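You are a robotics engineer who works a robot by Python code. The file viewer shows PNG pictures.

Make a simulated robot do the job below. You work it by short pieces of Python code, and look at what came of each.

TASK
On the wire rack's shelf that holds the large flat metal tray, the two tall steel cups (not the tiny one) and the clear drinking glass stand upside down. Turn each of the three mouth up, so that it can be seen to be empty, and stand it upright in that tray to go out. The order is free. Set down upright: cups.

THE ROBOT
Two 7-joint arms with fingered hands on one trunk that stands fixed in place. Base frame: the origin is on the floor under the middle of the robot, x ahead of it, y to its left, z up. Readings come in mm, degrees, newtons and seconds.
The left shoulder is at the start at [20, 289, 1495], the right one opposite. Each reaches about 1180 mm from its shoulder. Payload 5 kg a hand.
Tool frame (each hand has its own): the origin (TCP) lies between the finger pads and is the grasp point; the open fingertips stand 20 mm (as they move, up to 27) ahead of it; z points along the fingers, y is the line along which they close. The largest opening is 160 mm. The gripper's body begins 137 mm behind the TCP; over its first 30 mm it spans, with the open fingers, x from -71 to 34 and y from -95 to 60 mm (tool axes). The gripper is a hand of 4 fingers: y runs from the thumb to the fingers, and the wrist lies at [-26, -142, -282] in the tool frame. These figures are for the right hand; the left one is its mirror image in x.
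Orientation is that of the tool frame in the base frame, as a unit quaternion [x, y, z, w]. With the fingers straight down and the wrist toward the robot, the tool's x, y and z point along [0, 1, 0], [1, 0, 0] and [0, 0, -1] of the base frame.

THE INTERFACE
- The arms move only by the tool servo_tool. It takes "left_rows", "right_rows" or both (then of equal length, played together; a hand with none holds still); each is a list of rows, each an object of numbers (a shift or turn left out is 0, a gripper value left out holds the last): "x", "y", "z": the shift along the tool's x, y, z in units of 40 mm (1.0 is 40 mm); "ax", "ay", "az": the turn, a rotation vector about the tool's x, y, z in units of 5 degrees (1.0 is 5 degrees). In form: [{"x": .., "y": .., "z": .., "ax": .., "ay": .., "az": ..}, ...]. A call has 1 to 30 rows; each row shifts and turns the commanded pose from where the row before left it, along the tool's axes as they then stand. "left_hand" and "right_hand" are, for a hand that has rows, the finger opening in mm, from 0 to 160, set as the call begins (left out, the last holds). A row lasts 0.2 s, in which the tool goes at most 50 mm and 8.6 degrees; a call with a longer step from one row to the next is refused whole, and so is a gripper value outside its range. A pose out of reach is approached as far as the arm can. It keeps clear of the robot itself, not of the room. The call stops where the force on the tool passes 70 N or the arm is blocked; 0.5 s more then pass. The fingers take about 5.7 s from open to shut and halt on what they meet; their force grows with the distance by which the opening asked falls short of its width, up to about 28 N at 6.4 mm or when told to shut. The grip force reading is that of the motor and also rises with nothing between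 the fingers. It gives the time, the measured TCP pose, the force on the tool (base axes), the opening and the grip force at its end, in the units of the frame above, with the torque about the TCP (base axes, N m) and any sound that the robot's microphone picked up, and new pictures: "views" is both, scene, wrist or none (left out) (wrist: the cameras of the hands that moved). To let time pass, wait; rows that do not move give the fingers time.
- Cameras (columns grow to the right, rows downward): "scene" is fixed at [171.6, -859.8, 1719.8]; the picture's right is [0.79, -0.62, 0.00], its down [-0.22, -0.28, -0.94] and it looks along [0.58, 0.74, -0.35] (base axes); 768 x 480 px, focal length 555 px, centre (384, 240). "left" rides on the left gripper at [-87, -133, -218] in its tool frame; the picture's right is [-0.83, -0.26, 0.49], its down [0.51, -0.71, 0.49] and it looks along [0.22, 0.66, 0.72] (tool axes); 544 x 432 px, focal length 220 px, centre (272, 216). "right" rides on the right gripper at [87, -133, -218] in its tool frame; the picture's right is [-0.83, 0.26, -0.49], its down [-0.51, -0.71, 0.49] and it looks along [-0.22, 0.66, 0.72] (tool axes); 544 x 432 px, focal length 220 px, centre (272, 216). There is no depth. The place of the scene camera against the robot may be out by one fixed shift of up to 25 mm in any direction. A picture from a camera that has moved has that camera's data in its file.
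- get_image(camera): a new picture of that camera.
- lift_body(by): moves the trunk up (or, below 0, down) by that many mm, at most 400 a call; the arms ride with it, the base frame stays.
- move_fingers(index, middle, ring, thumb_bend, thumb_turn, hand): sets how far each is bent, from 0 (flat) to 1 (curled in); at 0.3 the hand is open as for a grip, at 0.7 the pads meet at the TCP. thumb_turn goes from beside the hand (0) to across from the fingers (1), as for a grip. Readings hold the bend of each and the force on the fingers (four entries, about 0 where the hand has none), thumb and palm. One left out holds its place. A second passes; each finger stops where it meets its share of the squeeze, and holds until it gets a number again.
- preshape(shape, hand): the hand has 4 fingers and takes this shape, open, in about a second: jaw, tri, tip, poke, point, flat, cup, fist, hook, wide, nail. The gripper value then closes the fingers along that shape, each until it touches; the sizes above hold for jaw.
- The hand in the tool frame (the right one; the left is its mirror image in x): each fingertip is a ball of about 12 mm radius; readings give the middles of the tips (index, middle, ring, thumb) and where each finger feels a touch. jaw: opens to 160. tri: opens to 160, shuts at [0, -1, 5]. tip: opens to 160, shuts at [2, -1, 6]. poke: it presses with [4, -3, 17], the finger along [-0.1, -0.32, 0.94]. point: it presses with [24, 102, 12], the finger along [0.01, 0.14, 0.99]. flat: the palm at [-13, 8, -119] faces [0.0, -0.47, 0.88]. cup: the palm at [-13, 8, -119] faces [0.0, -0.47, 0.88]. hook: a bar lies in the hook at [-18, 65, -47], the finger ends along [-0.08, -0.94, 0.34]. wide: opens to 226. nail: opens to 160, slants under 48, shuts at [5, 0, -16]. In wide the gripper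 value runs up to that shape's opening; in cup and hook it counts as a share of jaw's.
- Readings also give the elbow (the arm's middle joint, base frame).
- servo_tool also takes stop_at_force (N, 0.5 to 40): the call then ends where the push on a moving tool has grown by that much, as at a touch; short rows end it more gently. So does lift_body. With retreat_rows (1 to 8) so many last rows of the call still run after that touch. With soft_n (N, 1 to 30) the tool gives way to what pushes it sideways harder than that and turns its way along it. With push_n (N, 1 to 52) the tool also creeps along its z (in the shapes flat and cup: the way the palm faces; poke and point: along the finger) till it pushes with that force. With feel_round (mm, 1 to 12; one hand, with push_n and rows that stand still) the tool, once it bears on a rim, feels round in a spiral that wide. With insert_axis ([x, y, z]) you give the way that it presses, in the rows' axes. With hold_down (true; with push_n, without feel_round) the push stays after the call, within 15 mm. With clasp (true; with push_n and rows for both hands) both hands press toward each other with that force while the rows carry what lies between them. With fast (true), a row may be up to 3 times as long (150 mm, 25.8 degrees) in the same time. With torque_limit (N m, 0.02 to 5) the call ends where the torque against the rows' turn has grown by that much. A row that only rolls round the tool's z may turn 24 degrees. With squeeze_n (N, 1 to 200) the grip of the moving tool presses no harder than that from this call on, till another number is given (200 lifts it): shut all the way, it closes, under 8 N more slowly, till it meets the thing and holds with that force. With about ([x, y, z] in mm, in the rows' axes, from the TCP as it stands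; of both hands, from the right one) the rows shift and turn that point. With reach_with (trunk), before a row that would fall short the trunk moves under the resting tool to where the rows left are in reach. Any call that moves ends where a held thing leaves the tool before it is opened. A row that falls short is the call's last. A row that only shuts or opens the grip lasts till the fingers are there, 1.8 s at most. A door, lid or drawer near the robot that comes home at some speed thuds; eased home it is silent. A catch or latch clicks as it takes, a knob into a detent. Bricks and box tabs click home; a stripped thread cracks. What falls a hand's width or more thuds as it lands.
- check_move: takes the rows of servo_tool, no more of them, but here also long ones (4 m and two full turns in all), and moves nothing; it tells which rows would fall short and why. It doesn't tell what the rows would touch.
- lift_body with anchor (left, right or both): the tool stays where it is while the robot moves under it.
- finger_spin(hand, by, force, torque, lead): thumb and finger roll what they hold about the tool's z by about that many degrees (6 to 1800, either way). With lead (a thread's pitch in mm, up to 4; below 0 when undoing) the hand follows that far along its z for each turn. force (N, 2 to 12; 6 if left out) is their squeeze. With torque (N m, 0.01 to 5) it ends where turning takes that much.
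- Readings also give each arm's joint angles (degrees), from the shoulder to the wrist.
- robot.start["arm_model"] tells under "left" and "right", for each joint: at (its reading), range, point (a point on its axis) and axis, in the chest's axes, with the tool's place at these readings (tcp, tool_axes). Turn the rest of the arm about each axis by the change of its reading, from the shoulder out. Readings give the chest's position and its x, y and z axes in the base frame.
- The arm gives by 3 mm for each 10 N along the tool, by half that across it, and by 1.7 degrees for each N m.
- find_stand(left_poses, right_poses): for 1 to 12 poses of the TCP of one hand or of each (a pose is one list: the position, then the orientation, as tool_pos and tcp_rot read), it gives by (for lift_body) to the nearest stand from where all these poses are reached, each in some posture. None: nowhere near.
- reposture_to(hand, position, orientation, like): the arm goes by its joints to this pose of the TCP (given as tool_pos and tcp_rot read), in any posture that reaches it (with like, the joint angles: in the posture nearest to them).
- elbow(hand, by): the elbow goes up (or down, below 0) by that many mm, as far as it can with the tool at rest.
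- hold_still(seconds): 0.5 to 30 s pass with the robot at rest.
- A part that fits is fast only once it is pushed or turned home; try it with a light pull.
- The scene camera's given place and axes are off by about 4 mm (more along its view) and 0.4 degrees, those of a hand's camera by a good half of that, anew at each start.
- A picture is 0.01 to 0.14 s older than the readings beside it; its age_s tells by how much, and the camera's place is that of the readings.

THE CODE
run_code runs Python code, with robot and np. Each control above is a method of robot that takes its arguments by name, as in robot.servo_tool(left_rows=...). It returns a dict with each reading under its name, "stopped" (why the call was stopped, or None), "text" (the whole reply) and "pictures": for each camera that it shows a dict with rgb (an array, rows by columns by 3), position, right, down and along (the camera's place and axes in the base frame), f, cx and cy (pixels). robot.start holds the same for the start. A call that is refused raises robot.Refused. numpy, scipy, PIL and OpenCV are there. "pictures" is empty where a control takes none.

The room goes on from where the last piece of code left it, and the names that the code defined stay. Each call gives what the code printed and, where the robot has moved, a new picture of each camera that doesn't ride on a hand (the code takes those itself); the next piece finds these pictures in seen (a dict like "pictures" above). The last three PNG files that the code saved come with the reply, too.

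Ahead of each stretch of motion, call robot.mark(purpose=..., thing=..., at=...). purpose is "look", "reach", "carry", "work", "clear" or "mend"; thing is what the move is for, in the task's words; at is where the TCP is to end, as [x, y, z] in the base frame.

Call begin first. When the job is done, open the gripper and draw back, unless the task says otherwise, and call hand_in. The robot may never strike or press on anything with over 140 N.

Request:
begin()

```text
The code runs in /workdir/runs/start0.
time: 0.0
left_tool_pos: [584.2, 138.9, 1667.9]
left_tcp_rot: [0.707, 0.707, 0.0, -0.001]
left_wrist_force: [0.3, -0.5, 0.1]
left_torque: [0.0, 0.01, -0.01]
left_width: 159.6
left_finger_force: 0.2
left_shape: jaw
left_bend: [0.3, 0.3, 0.3, 0.3, 0.97]
left_finger forces: [0.1, 0.0, 0.0, 0.0, 0.1, 0.1]
left_fingertips: [[-11.3, 90.4, 5.3], [19.3, 91.6, 5.9], [48.3, 94.1, -0.5], [0.0, -92.7, 3.0]]
left_joint angles: [153.8, 32.0, 68.2, 95.9, 111.7, 81.3, -122.0]
left_elbow: [205.3, 500.1, 1845.3]
right_tool_pos: [550.4, -411.7, 1588.8]
right_tcp_rot: [0.707, 0.707, 0.001, -0.001]
right_wrist_force: [-0.6, 0.5, 0.4]
right_torque: [0.01, 0.07, 0.0]
right_width: 159.5
right_finger_force: 0.1
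right_shape: jaw
right_bend: [0.3, 0.3, 0.3, 0.3, 0.97]
right_finger forces: [0.0, 0.0, 0.0, 0.0, 0.0, 0.0]
right_fingertips: [[11.1, 91.0, 4.8], [-20.0, 92.1, 5.9], [-48.3, 92.5, 0.2], [-0.1, -93.7, 3.1]]
right_joint angles: [165.5, 62.5, 51.7, 109.4, -75.4, -81.6, 40.0]
right_elbow: [96.6, -671.2, 1712.9]
trunk travel left (down, up): [-497.0, 193.0]
chest position: [8.2, -2.6, 1495.2]
chest axes: [[1.0, 0.0, -0.0055], [0.0, 1.0, 0.0018], [0.0055, -0.0018, 1.0]]
at 0 s; pictures: scene
```

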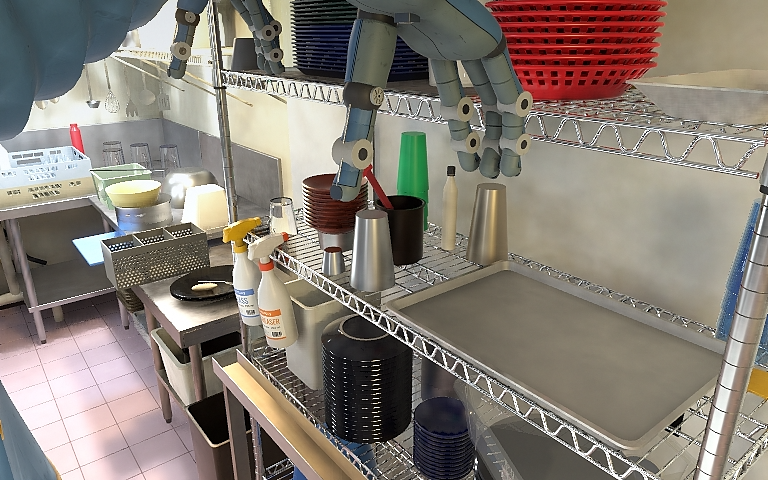

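```python
from PIL import Image
import json
print(robot.start.keys())
print(robot.start['arm_model'])
P={}
for c in ['scene','left','right']:
    r=robot.get_image(camera=c)
    p=r['pictures'][c]; P[c]=p
    print(c,{k:v for k,v in p.items() if k!='rgb'})
    im=Image.fromarray(p['rgb']); im=im.resize((im.width*2,im.height*2),Image.LANCZOS); im.save(f'{c}0.png')
```

```text
dict_keys(['stopped', 'text', 'time', 'left_tool_pos', 'left_tcp_rot', 'left_wrist_force', 'left_torque', 'left_width', 'left_finger_force', 'left_shape', 'left_bend', 'left_finger forces', 'left_fingertips', 'left_joint angles', 'left_elbow', 'right_tool_pos', 'right_tcp_rot', 'right_wrist_force', 'right_torque', 'right_width', 'right_finger_force', 'right_shape', 'right_bend', 'right_finger forces', 'right_fingertips', 'right_joint angles', 'right_elbow', 'trunk travel left (down, up)', 'chest position', 'chest axes', 'pictures', 'arm_model'])
{'left': {'at': [153.78, 31.97, 68.24, 95.88, 111.69, 81.33, -122.02], 'range': [[-66.0, 170.0], [-23.0, 147.0], [-147.0, 147.0], [2.0, 144.0], [-164.0, 164.0], [-115.0, 115.0], [-172.0, 172.0]], 'point': [[11.7, 210.9, 0.6], [11.7, 291.7, 0.5], [61.4, 362.9, 102.7], [196.4, 501.9, 351.1], [278.2, 406.7, 405.0], [420.6, 171.6, 461.8], [454.2, 171.5, 418.2]], 'axis': [[0.0, -1.0, 0.0018], [-0.8995, 0.0008, 0.4368], [-0.3706, -0.5309, -0.7621], [0.7497, 0.3134, -0.5829], [-0.5074, 0.8376, -0.2022], [0.6718, 0.5316, 0.5158], [-0.6099, 0.0018, 0.7925]], 'slides': [False, False, False, False, False, False, False], 'tcp': [565.9, 144.5, 181.4], 'tool_axes': [[-0.0001, 1.0, -0.0024], [0.9999, 0.0001, 0.0102], [0.0102, -0.0024, -0.9999]]}, 'right': {'at': [165.52, 62.54, 51.68, 109.38, -75.37, -81.56, 40.01], 'range': [[-66.0, 170.0], [-23.0, 147.0], [-147.0, 147.0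], [2.0, 144.0], [-164.0, 164.0], [-115.0, 115.0], [-172.0, 172.0]], 'point': [[11.7, -205.6, 1.4], [11.7, -286.4, 1.5], [26.9, -405.4, 61.7], [88.9, -670.3, 220.2], [192.7, -611.1, 286.4], [386.5, -432.5, 383.0], [420.0, -432.6, 339.4]], 'axis': [[0.0, -1.0, 0.0018], [0.9696, -0.0004, -0.2447], [0.1128, -0.8866, 0.4486], [-0.6261, 0.2872, 0.725], [0.6904, 0.6363, 0.3442], [0.5089, -0.7653, 0.3941], [0.6099, -0.0026, -0.7925]], 'slides': [False, False, False, False, False, False, False], 'tcp': [531.8, -406.9, 102.4], 'tool_axes': [[0.0008, 1.0, -0.0026], [0.9999, -0.0008, 0.0102], [0.0102, -0.0026, -0.9999]]}}
scene {'position': array([ 171.6, -859.8, 1719.8]), 'right': array([ 0.7863, -0.6178,  0.    ]), 'down': array([-0.2186, -0.2782, -0.9353]), 'along': array([ 0.5779,  0.7355, -0.3537]), 'f': 555.0, 'cx': 384.0, 'cy': 240.0, 'age_s': 0.134}
left {'position': array([ 449.6,   51.4, 1887.3]), 'right': array([-0.2575, -0.8339, -0.488 ]), 'down': array([-0.7103,  0.5058, -0.4895]), 'along': array([ 0.6551,  0.2205, -0.7227]), 'f': 220.4, 'cx': 272.0, 'cy': 216.0, 'age_s': 0.12}
right {'position': array([ 415.1, -325.3, 1806.8]), 'right': array([ 0.2583, -0.8347,  0.4863]), 'down': array([-0.7095, -0.5056, -0.4909]), 'along': array([ 0.6557, -0.2182, -0.7228]), 'f': 220.4, 'cx': 272.0, 'cy': 216.0, 'age_s': 0.14}
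at 0 s; pictures: scene0.png, left0.png, right0.png
```

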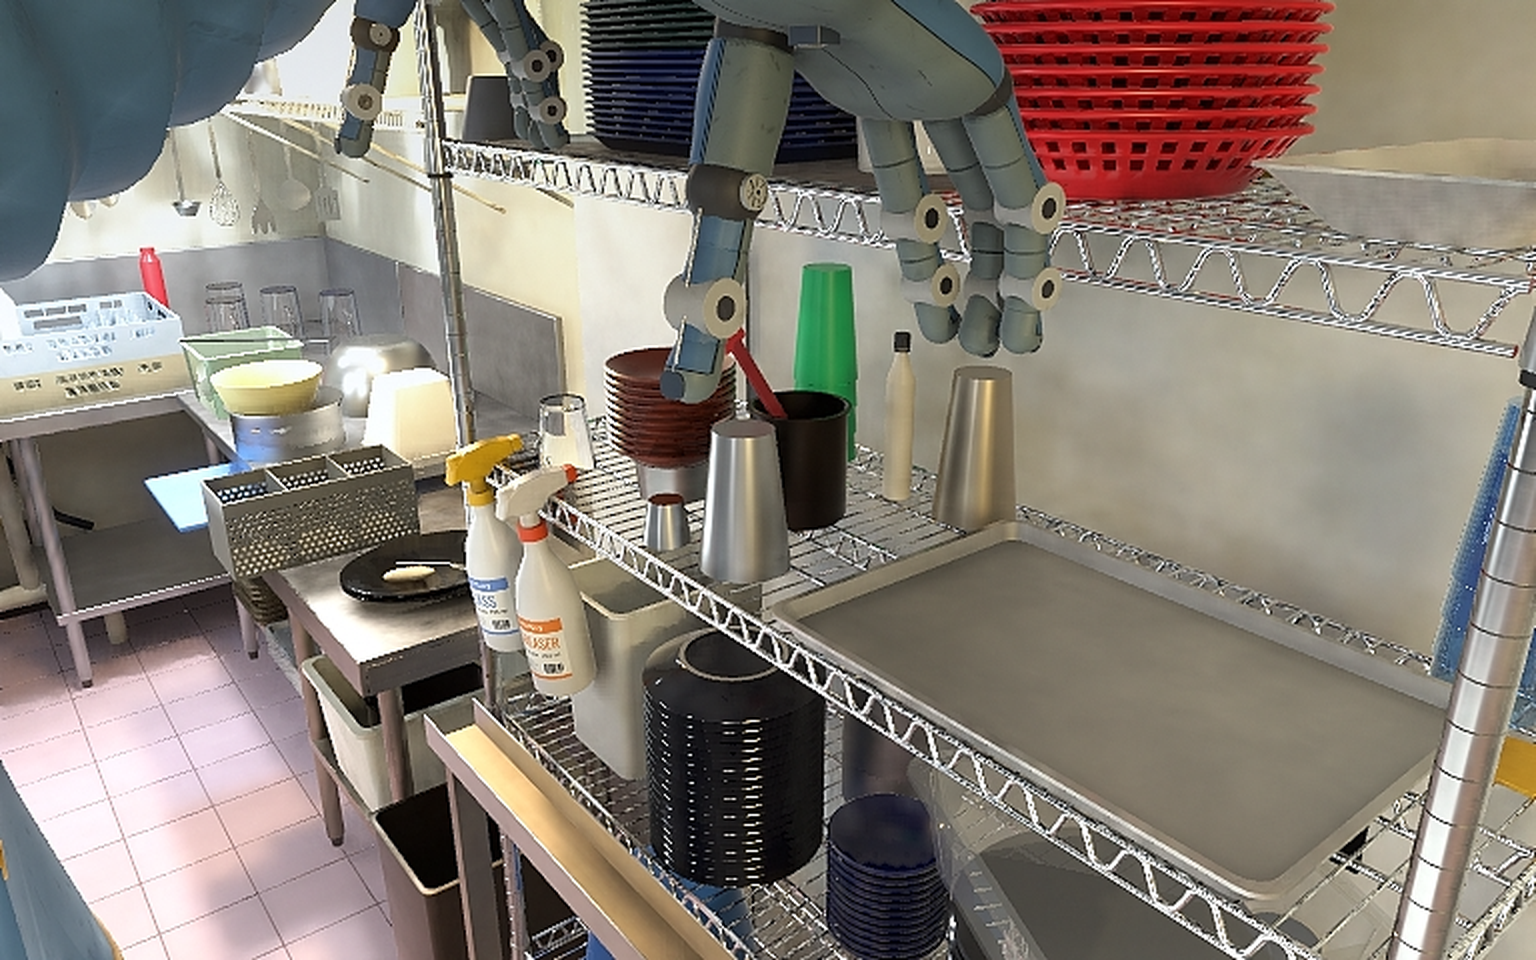

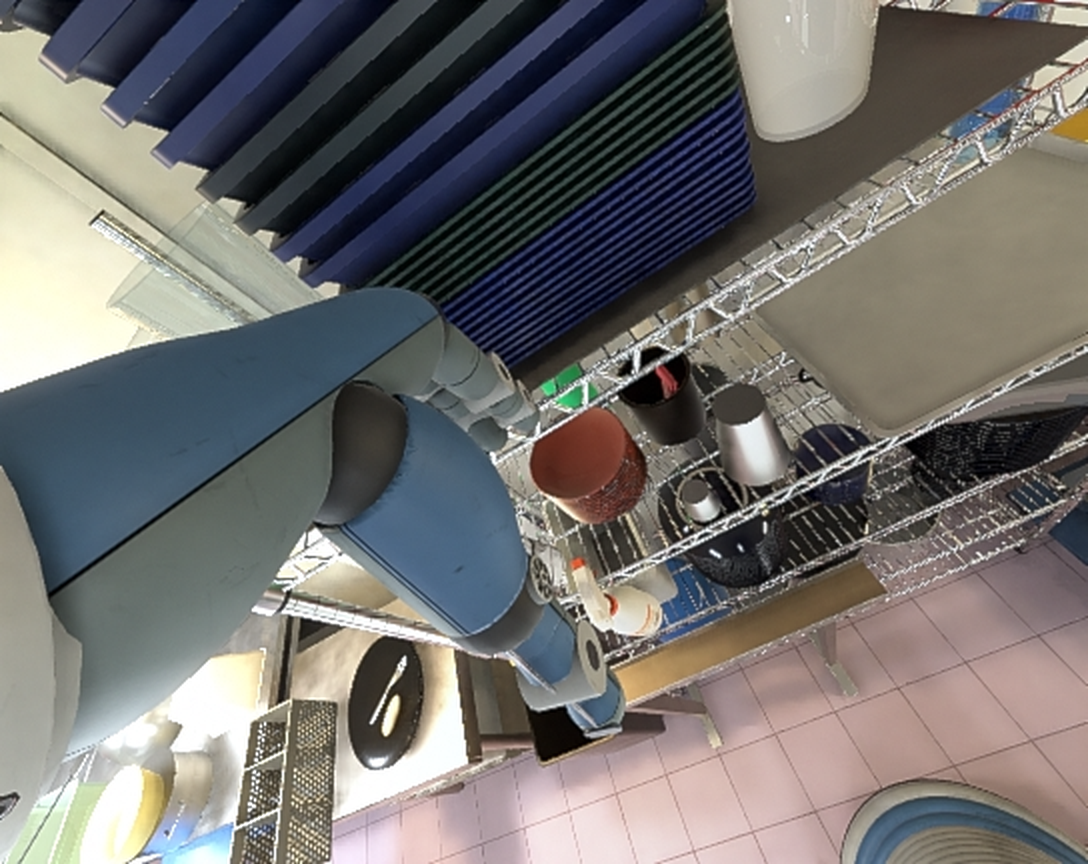

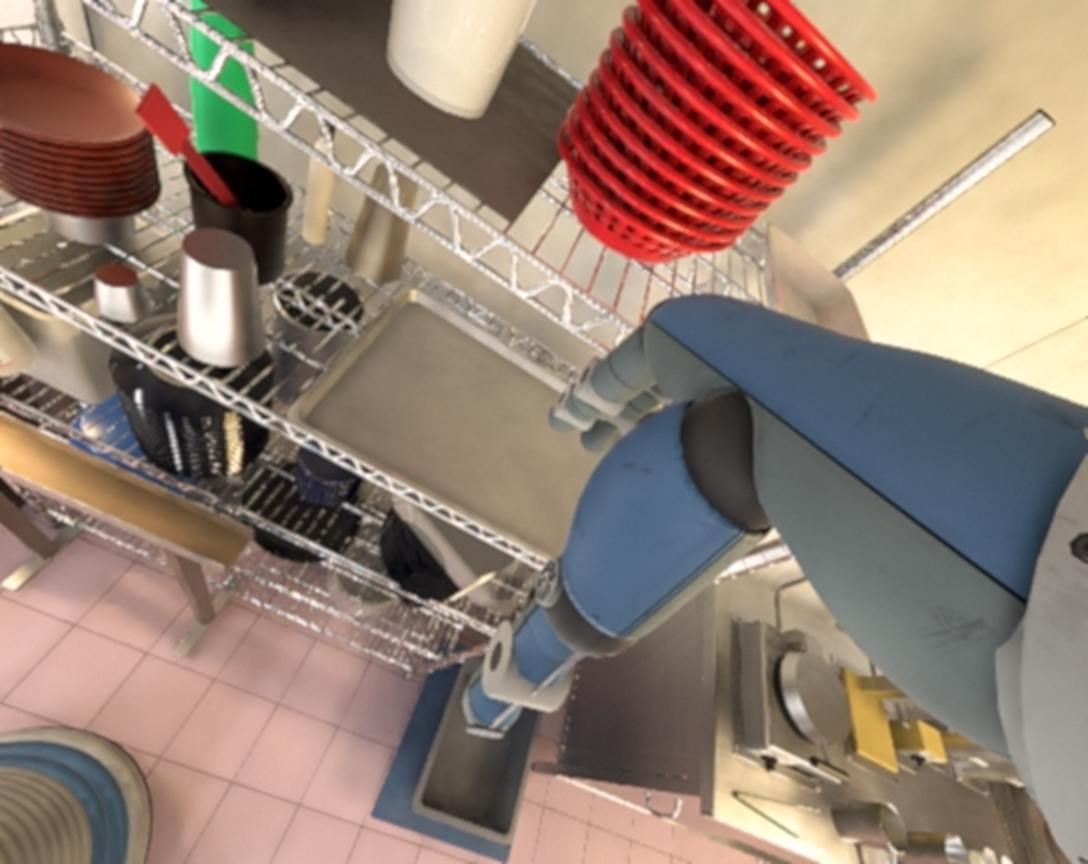

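```python
from PIL import ImageDraw
from scipy.spatial.transform import Rotation as Rot
np.set_printoptions(precision=1,suppress=True)
def crop(p,box,s,name,grid=10):
    im=Image.fromarray(p['rgb']).crop(box)
    im=im.resize((im.width*s,im.height*s),Image.BICUBIC)
    d=ImageDraw.Draw(im)
    for u in range((box[0]//grid+1)*grid,box[2],grid):
        x=(u-box[0])*s
        d.line([(x,0),(x,6)],fill=(255,255,0)); 
        if u%(2*grid)==0: d.text((x-8,8),str(u),fill=(255,255,0))
    for v in range((box[1]//grid+1)*grid,box[3],grid):
        y=(v-box[1])*s
        d.line([(0,y),(6,y)],fill=(255,255,0)); 
        if v%(2*grid)==0: d.text((8,y-5),str(v),fill=(255,255,0))
    im.save(name); return im
def ray(p,u,v):
    d=p['along']+p['right']*(u-p['cx'])/p['f']+p['down']*(v-p['cy'])/p['f']
    return p['position'],d/np.linalg.norm(d)
def proj(p,X):
    X=np.asarray(X,float)-p['position']
    z=X@p['along']
    return np.stack([p['cx']+p['f']*(X@p['right'])/z,p['cy']+p['f']*(X@p['down'])/z],-1)
def tri(obs):
    A=np.zeros((3,3));b=np.zeros(3)
    for p,u,v in obs:
        o,d=ray(p,u,v);M=np.eye(3)-np.outer(d,d);A+=M;b+=M@o
    X=np.linalg.solve(A,b)
    return X,[ (proj(p,X)-[u,v]) for p,u,v in obs]
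def onz(p,u,v,z):
    o,d=ray(p,u,v);return o+d*(z-o[2])/d[2]
crop(P['scene'],(220,120,540,330),5,'a.png')
crop(P['left'],(230,130,480,330),6,'b.png')
crop(P['right'],(0,0,300,260),5,'c.png')
```

```text
at 0 s; pictures: a.png, b.png, c.png
```

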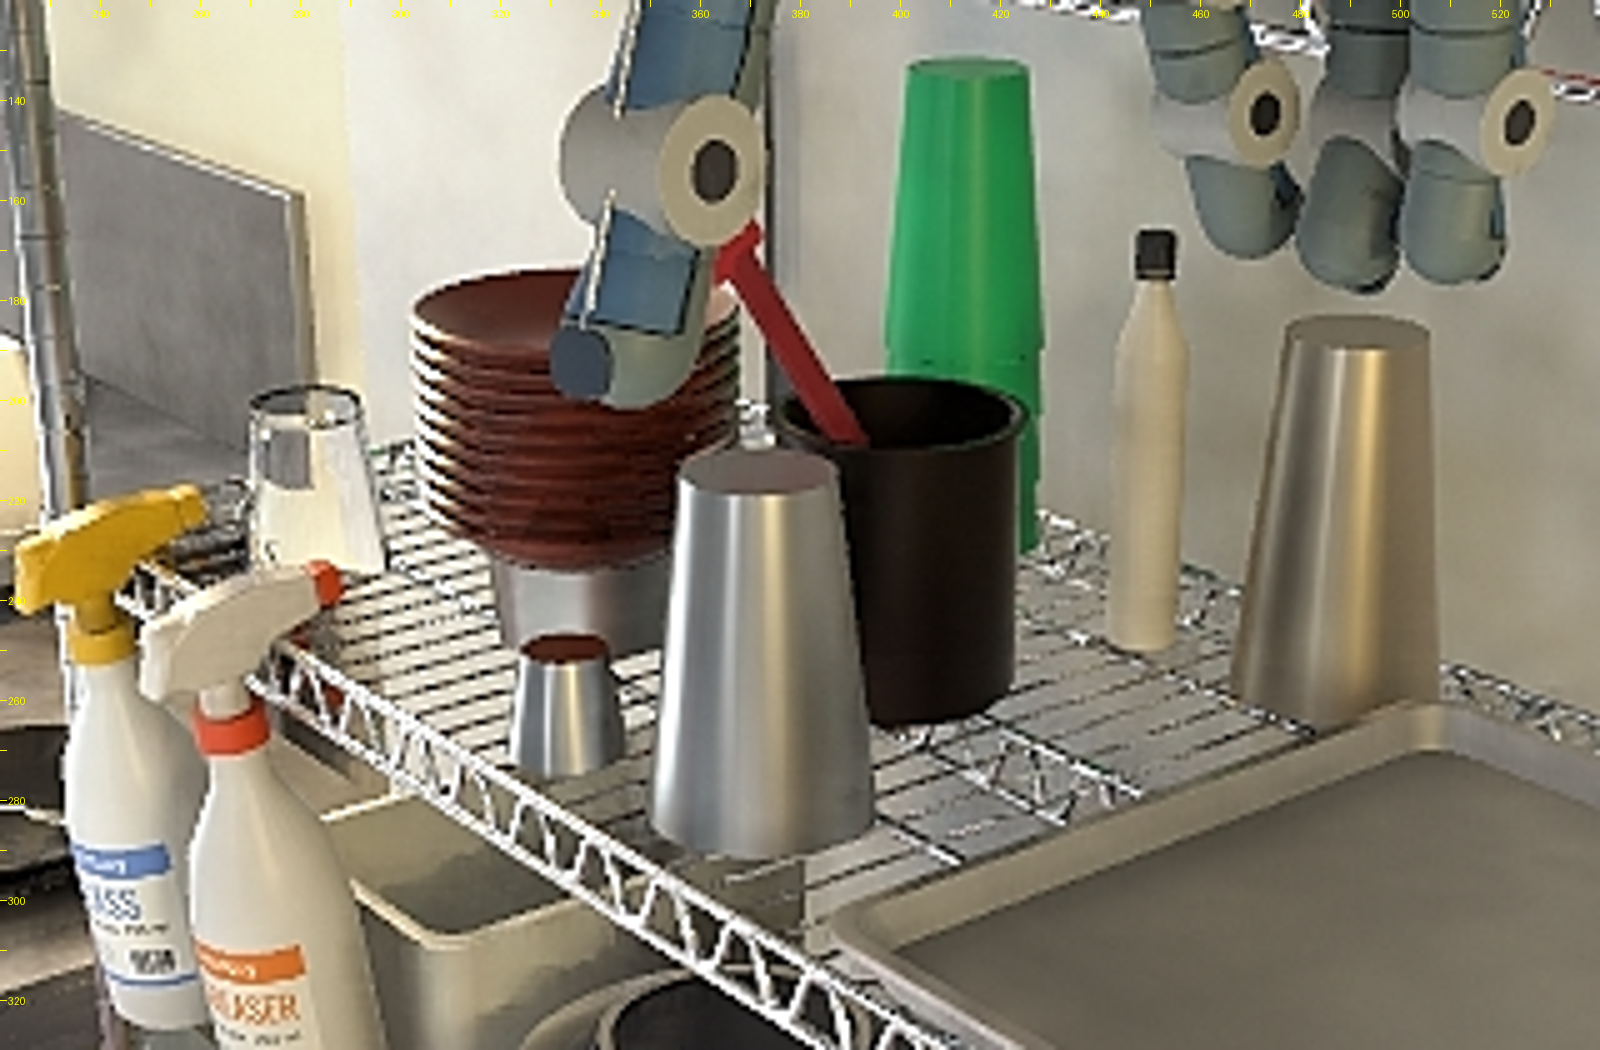

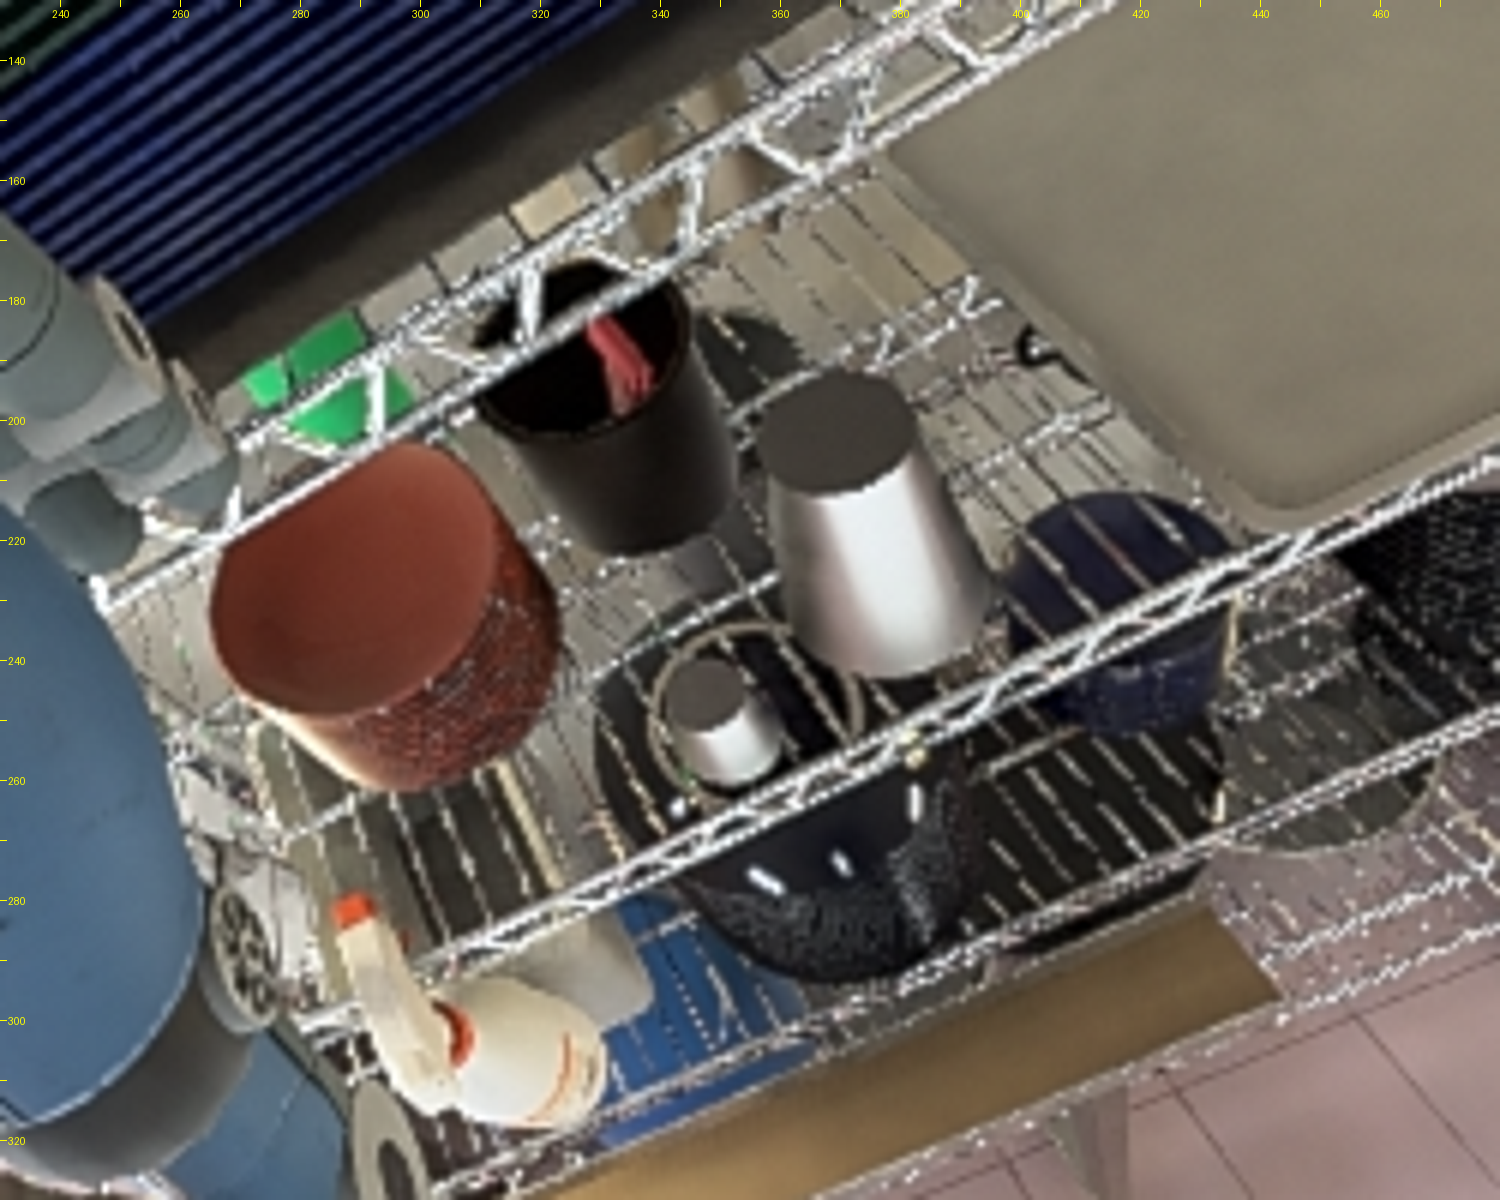

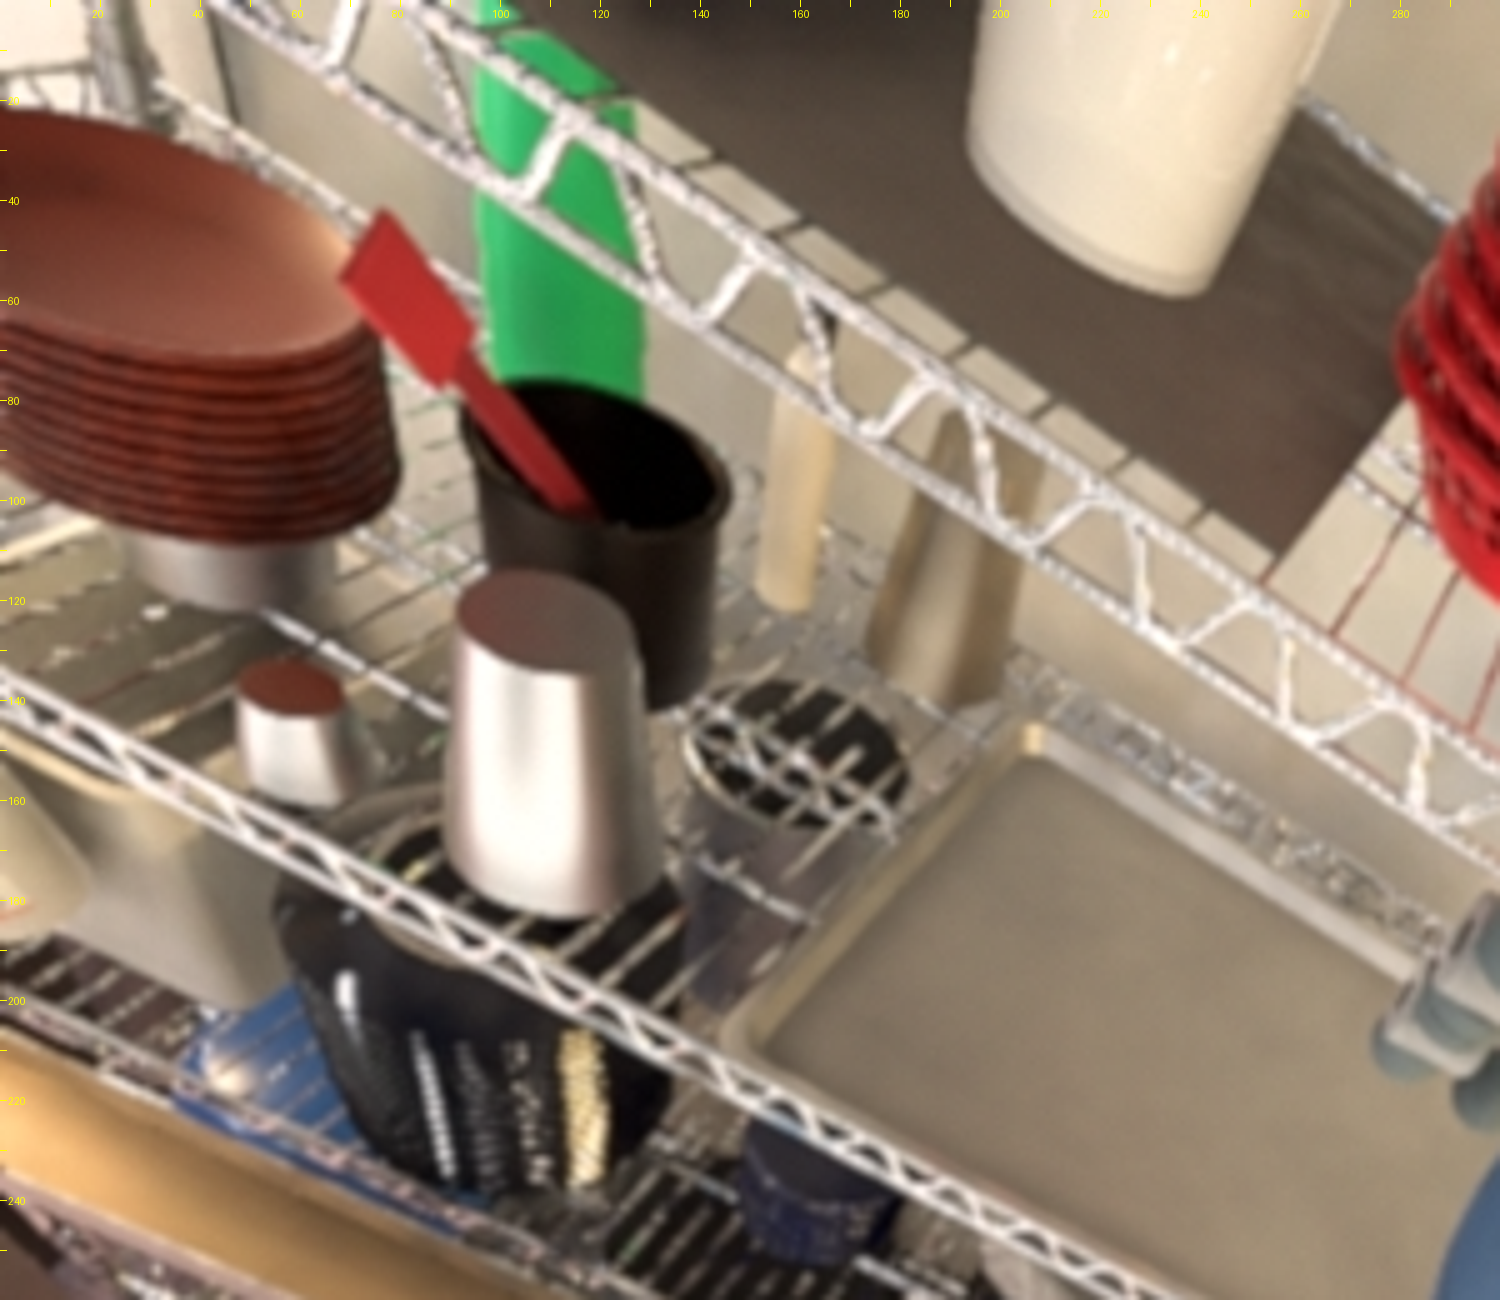

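```python
S,L,R=P['scene'],P['left'],P['right']
pts={'A_top':[(371.6,214.2),(369.3,201.7),(109,124.2)],
'tiny_top':[(332.8,249.8),(347.8,245.5),(58,137.6)],
'pot_top':[(400.4,202.2),(327,188.3),(119.2,91.6)],
'tray_nl':[(387.5,304.5),(442,219),(145,207)],
}
for k,(s,l,r) in pts.items():
    X,e=tri([(L,*l),(R,*r)]); print(k,X,e,'scene err',proj(S,X)-s)
    X,e=tri([(S,*s),(L,*l),(R,*r)]); print('  all',X,e)
print(tri([(S,505,260.5),(R,206,145)]))
print('bottle cap',tri([(S,451,170),(R,164,63)]))
print('nozzle',tri([(S,284.5,237),(L,289,281.5)]))
st=robot.start
for h in ['left','right']:
    Rm=Rot.from_quat(st[h+'_tcp_rot']).as_matrix()
    T=np.array(st[h+'_fingertips'])@Rm.T+st[h+'_tool_pos']
    print(h,T,proj(S,T))
crop(P['scene'],(140,0,400,130),6,'a.png')
crop(P['scene'],(370,220,768,480),4,'b.png')
crop(P['scene'],(400,0,768,240),4,'c.png')
```

```text
A_top [ 763.9  -45.1 1403.2] [array([-0.1, -0.2]), array([-0.2,  0.1])] scene err [-7.4 -5.8]
  all [ 774.1  -45.1 1391.5] [array([-3., -1.]), array([-1.5, -0.4]), array([3.6, 2.4])]
tiny_top [ 735.9   52.2 1307.9] [array([-0.1, -0.2]), array([-0.2,  0.1])] scene err [-6.9 -5.8]
  all [ 745.8   54.3 1293.8] [array([-3.2, -0.9]), array([-1.3, -0.7]), array([4. , 2.1])]
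pot_top [ 882.2   18.8 1389.6] [array([-0. , -0.1]), array([-0.1,  0. ])] scene err [-8.9 -5.2]
  all [ 898.2   20.4 1375.8] [array([-3.6, -0.4]), array([-1.3, -0.5]), array([3.9, 2.4])]
tray_nl [ 695.1 -175.3 1287.2] [array([-0.6, -1.1]), array([-0.9,  0.9])] scene err [-10.   -6.8]
  all [ 704.8 -178.6 1272.8] [array([-4.4, -0.2]), array([-2.5, -1.7]), array([2.5, 1.9])]
(array([1024.7, -179. , 1271.7]), [array([-0.5,  0.3]), array([ 0.3, -0.2])])
bottle cap (array([1044. ,    7.8, 1425.6]), [array([-0.2,  0.1]), array([ 0.2, -0.1])])
nozzle (array([ 748.4,  263.8, 1257.1]), [array([-1.4,  0.5]), array([-0.1, -1.2])])
left [[ 674.6  127.6 1662.5]
 [ 675.8  158.2 1661.9]
 [ 678.3  187.2 1668.3]
 [ 491.5  138.9 1665. ]] [[269.2  62.9]
 [262.3  62.5]
 [256.5  58.3]
 [167.9  64.7]]
right [[ 641.4 -400.6 1584. ]
 [ 642.5 -431.7 1582.8]
 [ 642.9 -460.  1588.5]
 [ 456.7 -411.8 1585.7]] [[456.4 152.6]
 [476.4 157.9]
 [495.9 157.2]
 [330.1 177. ]]
at 0 s; pictures: a.png, b.png, c.png
```

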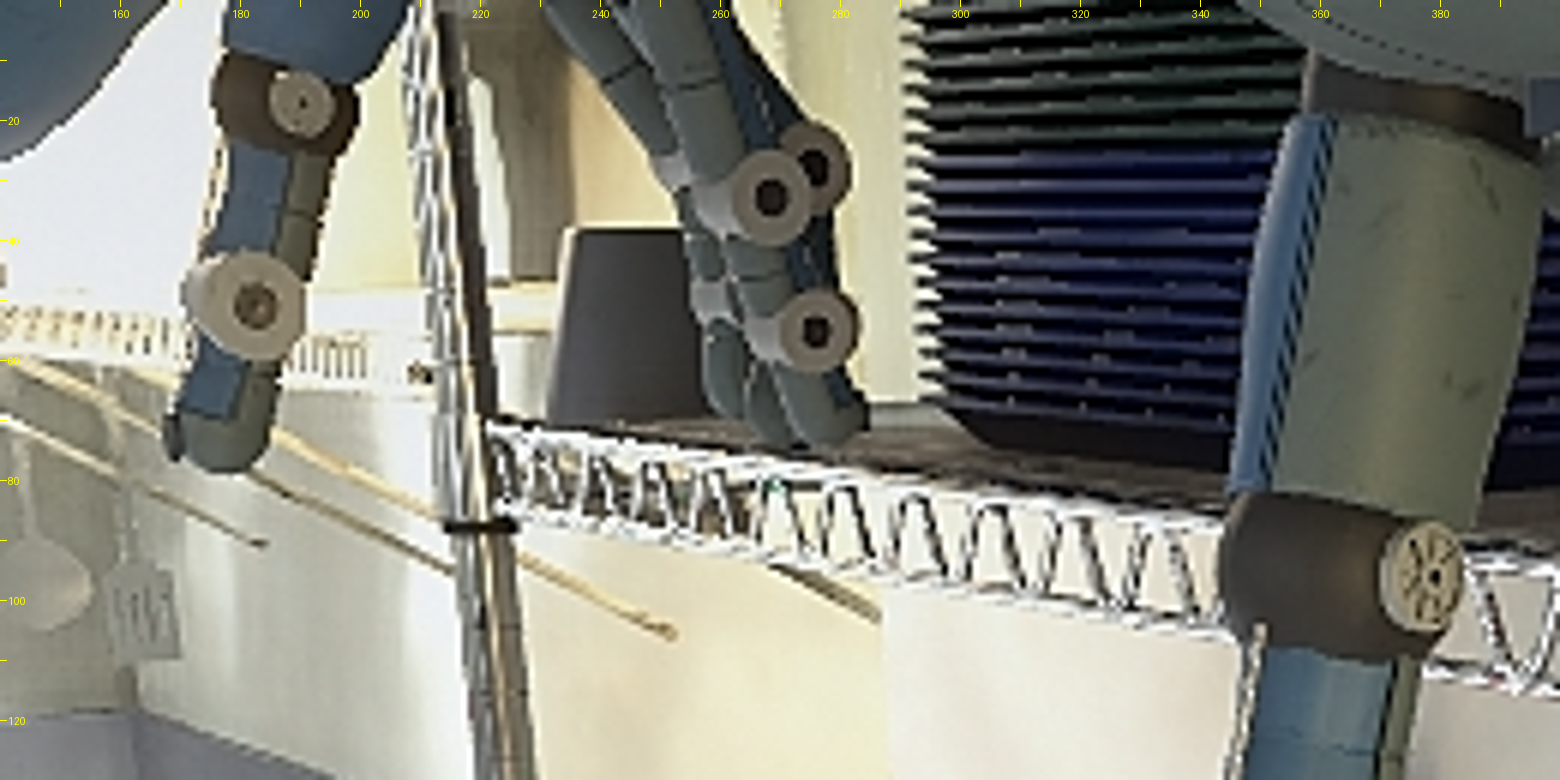

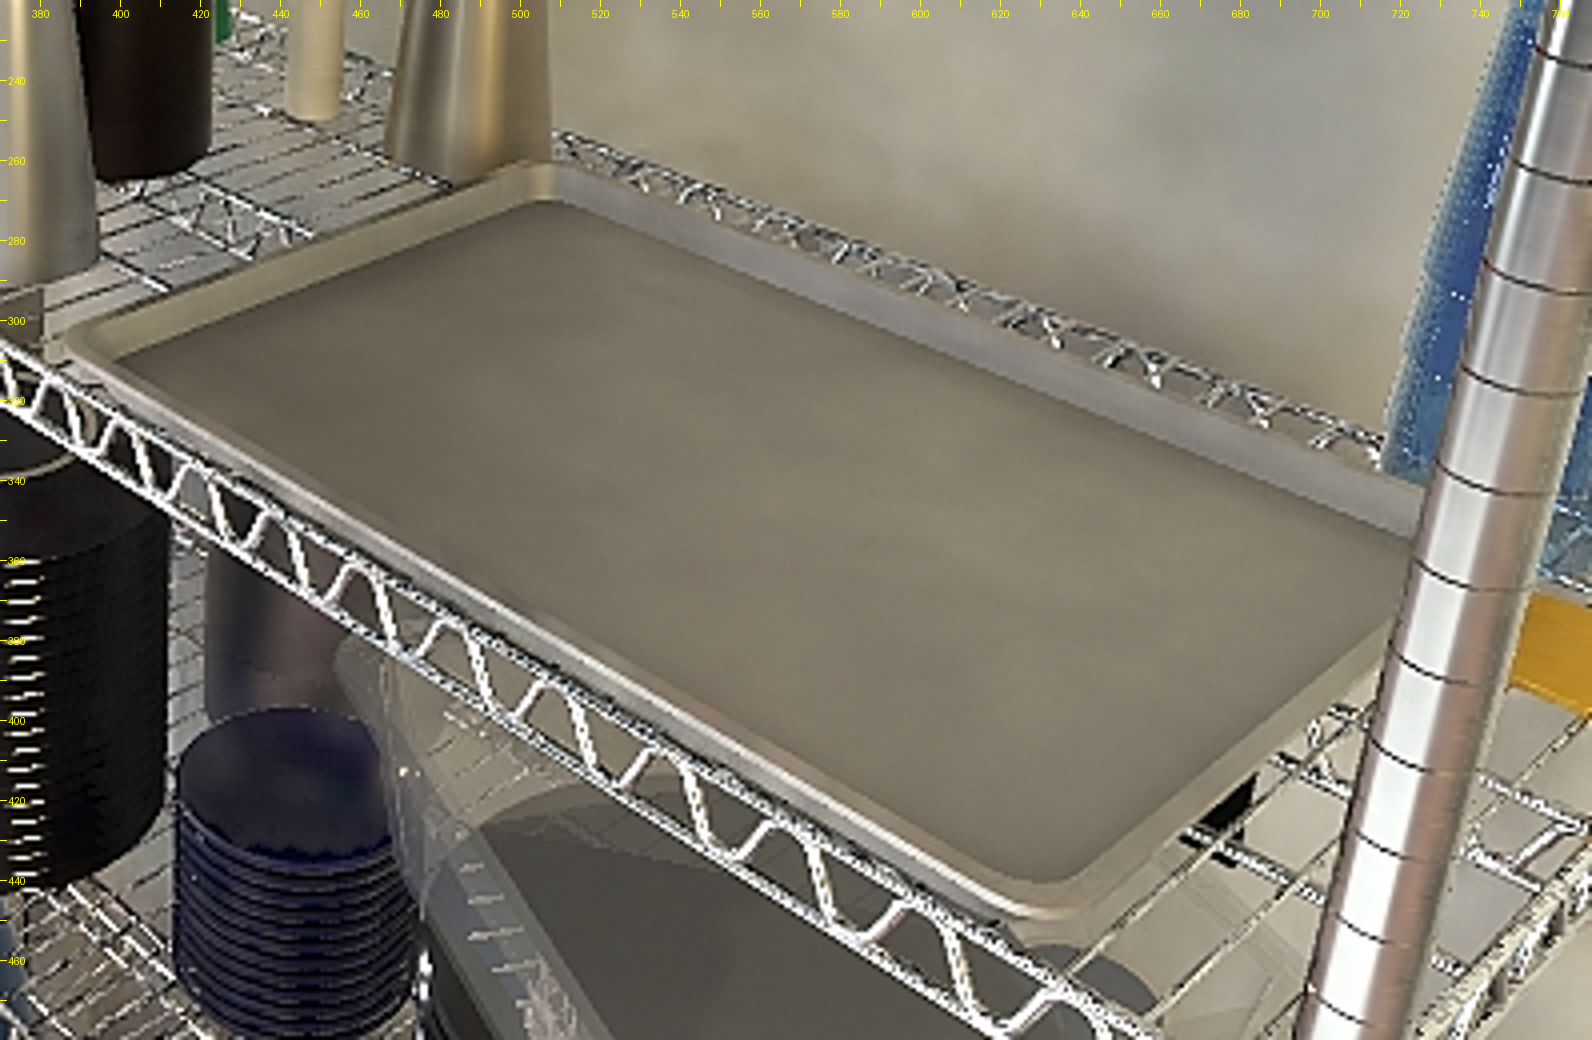

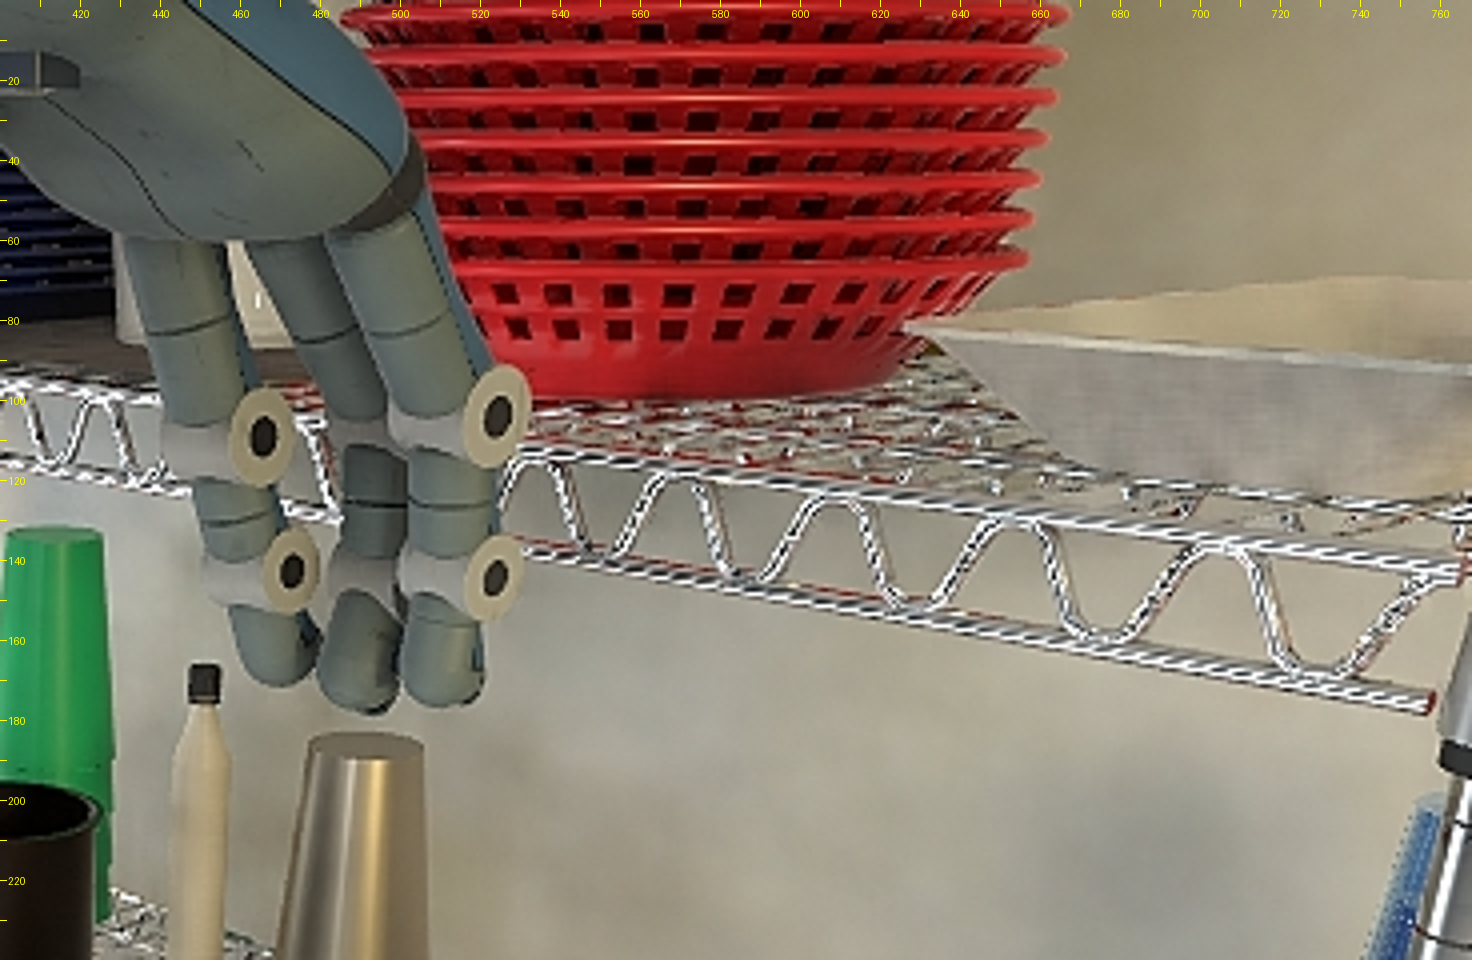

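```python
from scipy.optimize import least_squares
known=[([641.4,-400.6,1584.],(469,161.5)),([642.5,-431.7,1582.8],(489.5,167.5)),([642.9,-460,1588.5],(511,166)),([456.7,-411.8,1585.7],(347,189.5)),
([674.6,127.6,1662.5],(277,68.3)),([491.5,138.9,1665.],(177.5,71.5)),
([763.9,-45.1,1403.2],(371.6,214.2)),([735.9,52.2,1307.9],(332.8,249.8)),([882.2,18.8,1389.6],(400.4,202.2))]
def adj(p,x):
    q=dict(p);Rm=Rot.from_rotvec(np.radians(x[3:6])).as_matrix()
    q['position']=p['position']+x[:3]
    for k in['right','down','along']:q[k]=Rm@p[k]
    return q
def res(x):
    q=adj(S,x)
    return np.concatenate([(proj(q,X)-uv)/0.8 for X,uv in known]+[x[:3]/15,x[3:]/0.4])
o=least_squares(res,np.zeros(6));print(o.x.round(2).tolist(),o.fun)
SX=o.x;Sc=adj(S,SX)
for k,(s,l,r) in pts.items():
    print(k,tri([(Sc,*s),(L,*l),(R,*r)]))
print('tray fl',tri([(Sc,505,260.5),(R,206,145)]))
print('bottle cap',tri([(Sc,451,170),(R,164,63)]))
print('nozzle',tri([(Sc,284.5,237),(L,289,281.5)]))
def circ(c,r,z,n=60):
    a=np.linspace(0,2*np.pi,n)
    return np.stack([c[0]+r*np.cos(a),c[1]+r*np.sin(a),np.full(n,z)],1)
def overlay(p,box,s,name,curves):
    im=crop(p,box,s,name);d=ImageDraw.Draw(im)
    for c in curves:
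        c=np.asarray(c,float)
        ok=((c-p['position'])@p['along'])>20
        uv=(proj(p,c[ok])-box[:2])*s
        if len(uv)>1:d.line([tuple(q) for q in uv],fill=(0,255,255),width=1)
    im.save(name)
zs=1256
for n,(u,v) in {'Abot':(372.5,283),'tinybot':(333.5,271),'Bbot':(487,258),'glassbot':(283,234),'potbot':(401,257),'bottlebot':(448.5,247.5)}.items(): print(n,onz(Sc,u,v,zs))
cur=[circ((764,-45),31,1403),circ((764,-45),45,zs),circ((736,52),18,1308),circ((736,52),25,zs),circ((882,19),54,1390),circ((882,19),51,zs)]
overlay(Sc,(220,120,540,330),5,'a.png',cur)
overlay(L,(230,130,480,330),6,'b.png',cur)
overlay(R,(0,0,300,260),5,'c.png',cur)
```

```text
[-10.2, 13.23, 10.87, 0.05, 0.14, -0.07] [ 0.9  0.4  0.9 -0.1 -0.9  1.2 -0.7 -1.2  0.3  0.7 -0.8  0.2  1.2 -0.1
  1.  -0.6 -1.8 -0.2 -0.7  0.9  0.7  0.1  0.3 -0.2]
A_top (array([ 763.1,  -45. , 1403.6]), [array([ 0.5, -0.3]), array([ 0., -0.]), array([-0.6,  0.1])])
tiny_top (array([ 735.4,   52.4, 1307.6]), [array([ 0.6, -0.3]), array([-0.,  0.]), array([-0.5,  0.3])])
pot_top (array([ 884.2,   18.8, 1388.4]), [array([-0.7,  0.2]), array([-0.2, -0.3]), array([0.5, 0.2])])
tray_nl (array([ 695.7, -175.5, 1286.3]), [array([-0.3, -0.1]), array([-0.7, -1.1]), array([-0.7,  0.9])])
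tray fl (array([ 995. , -184.4, 1294.2]), [array([ 0.7, -0.6]), array([-0.4,  0.3])])
bottle cap (array([1004.4,  -11.6, 1447.2]), [array([ 0.6, -0.6]), array([-0.5,  0.4])])
nozzle (array([ 734.4,  258.6, 1275.9]), [array([ 0.6, -0.3]), array([0.1, 0.5])])
Abot [ 766.9  -38.7 1256. ]
tinybot [ 738.4   59.6 1256. ]
Bbot [1044.3  -93.3 1256. ]
glassbot [ 765.   327.6 1256. ]
potbot [ 898.7   30.1 1256. ]
bottlebot [1022.2    5.5 1256. ]
at 0 s; pictures: a.png, b.png, c.png
```

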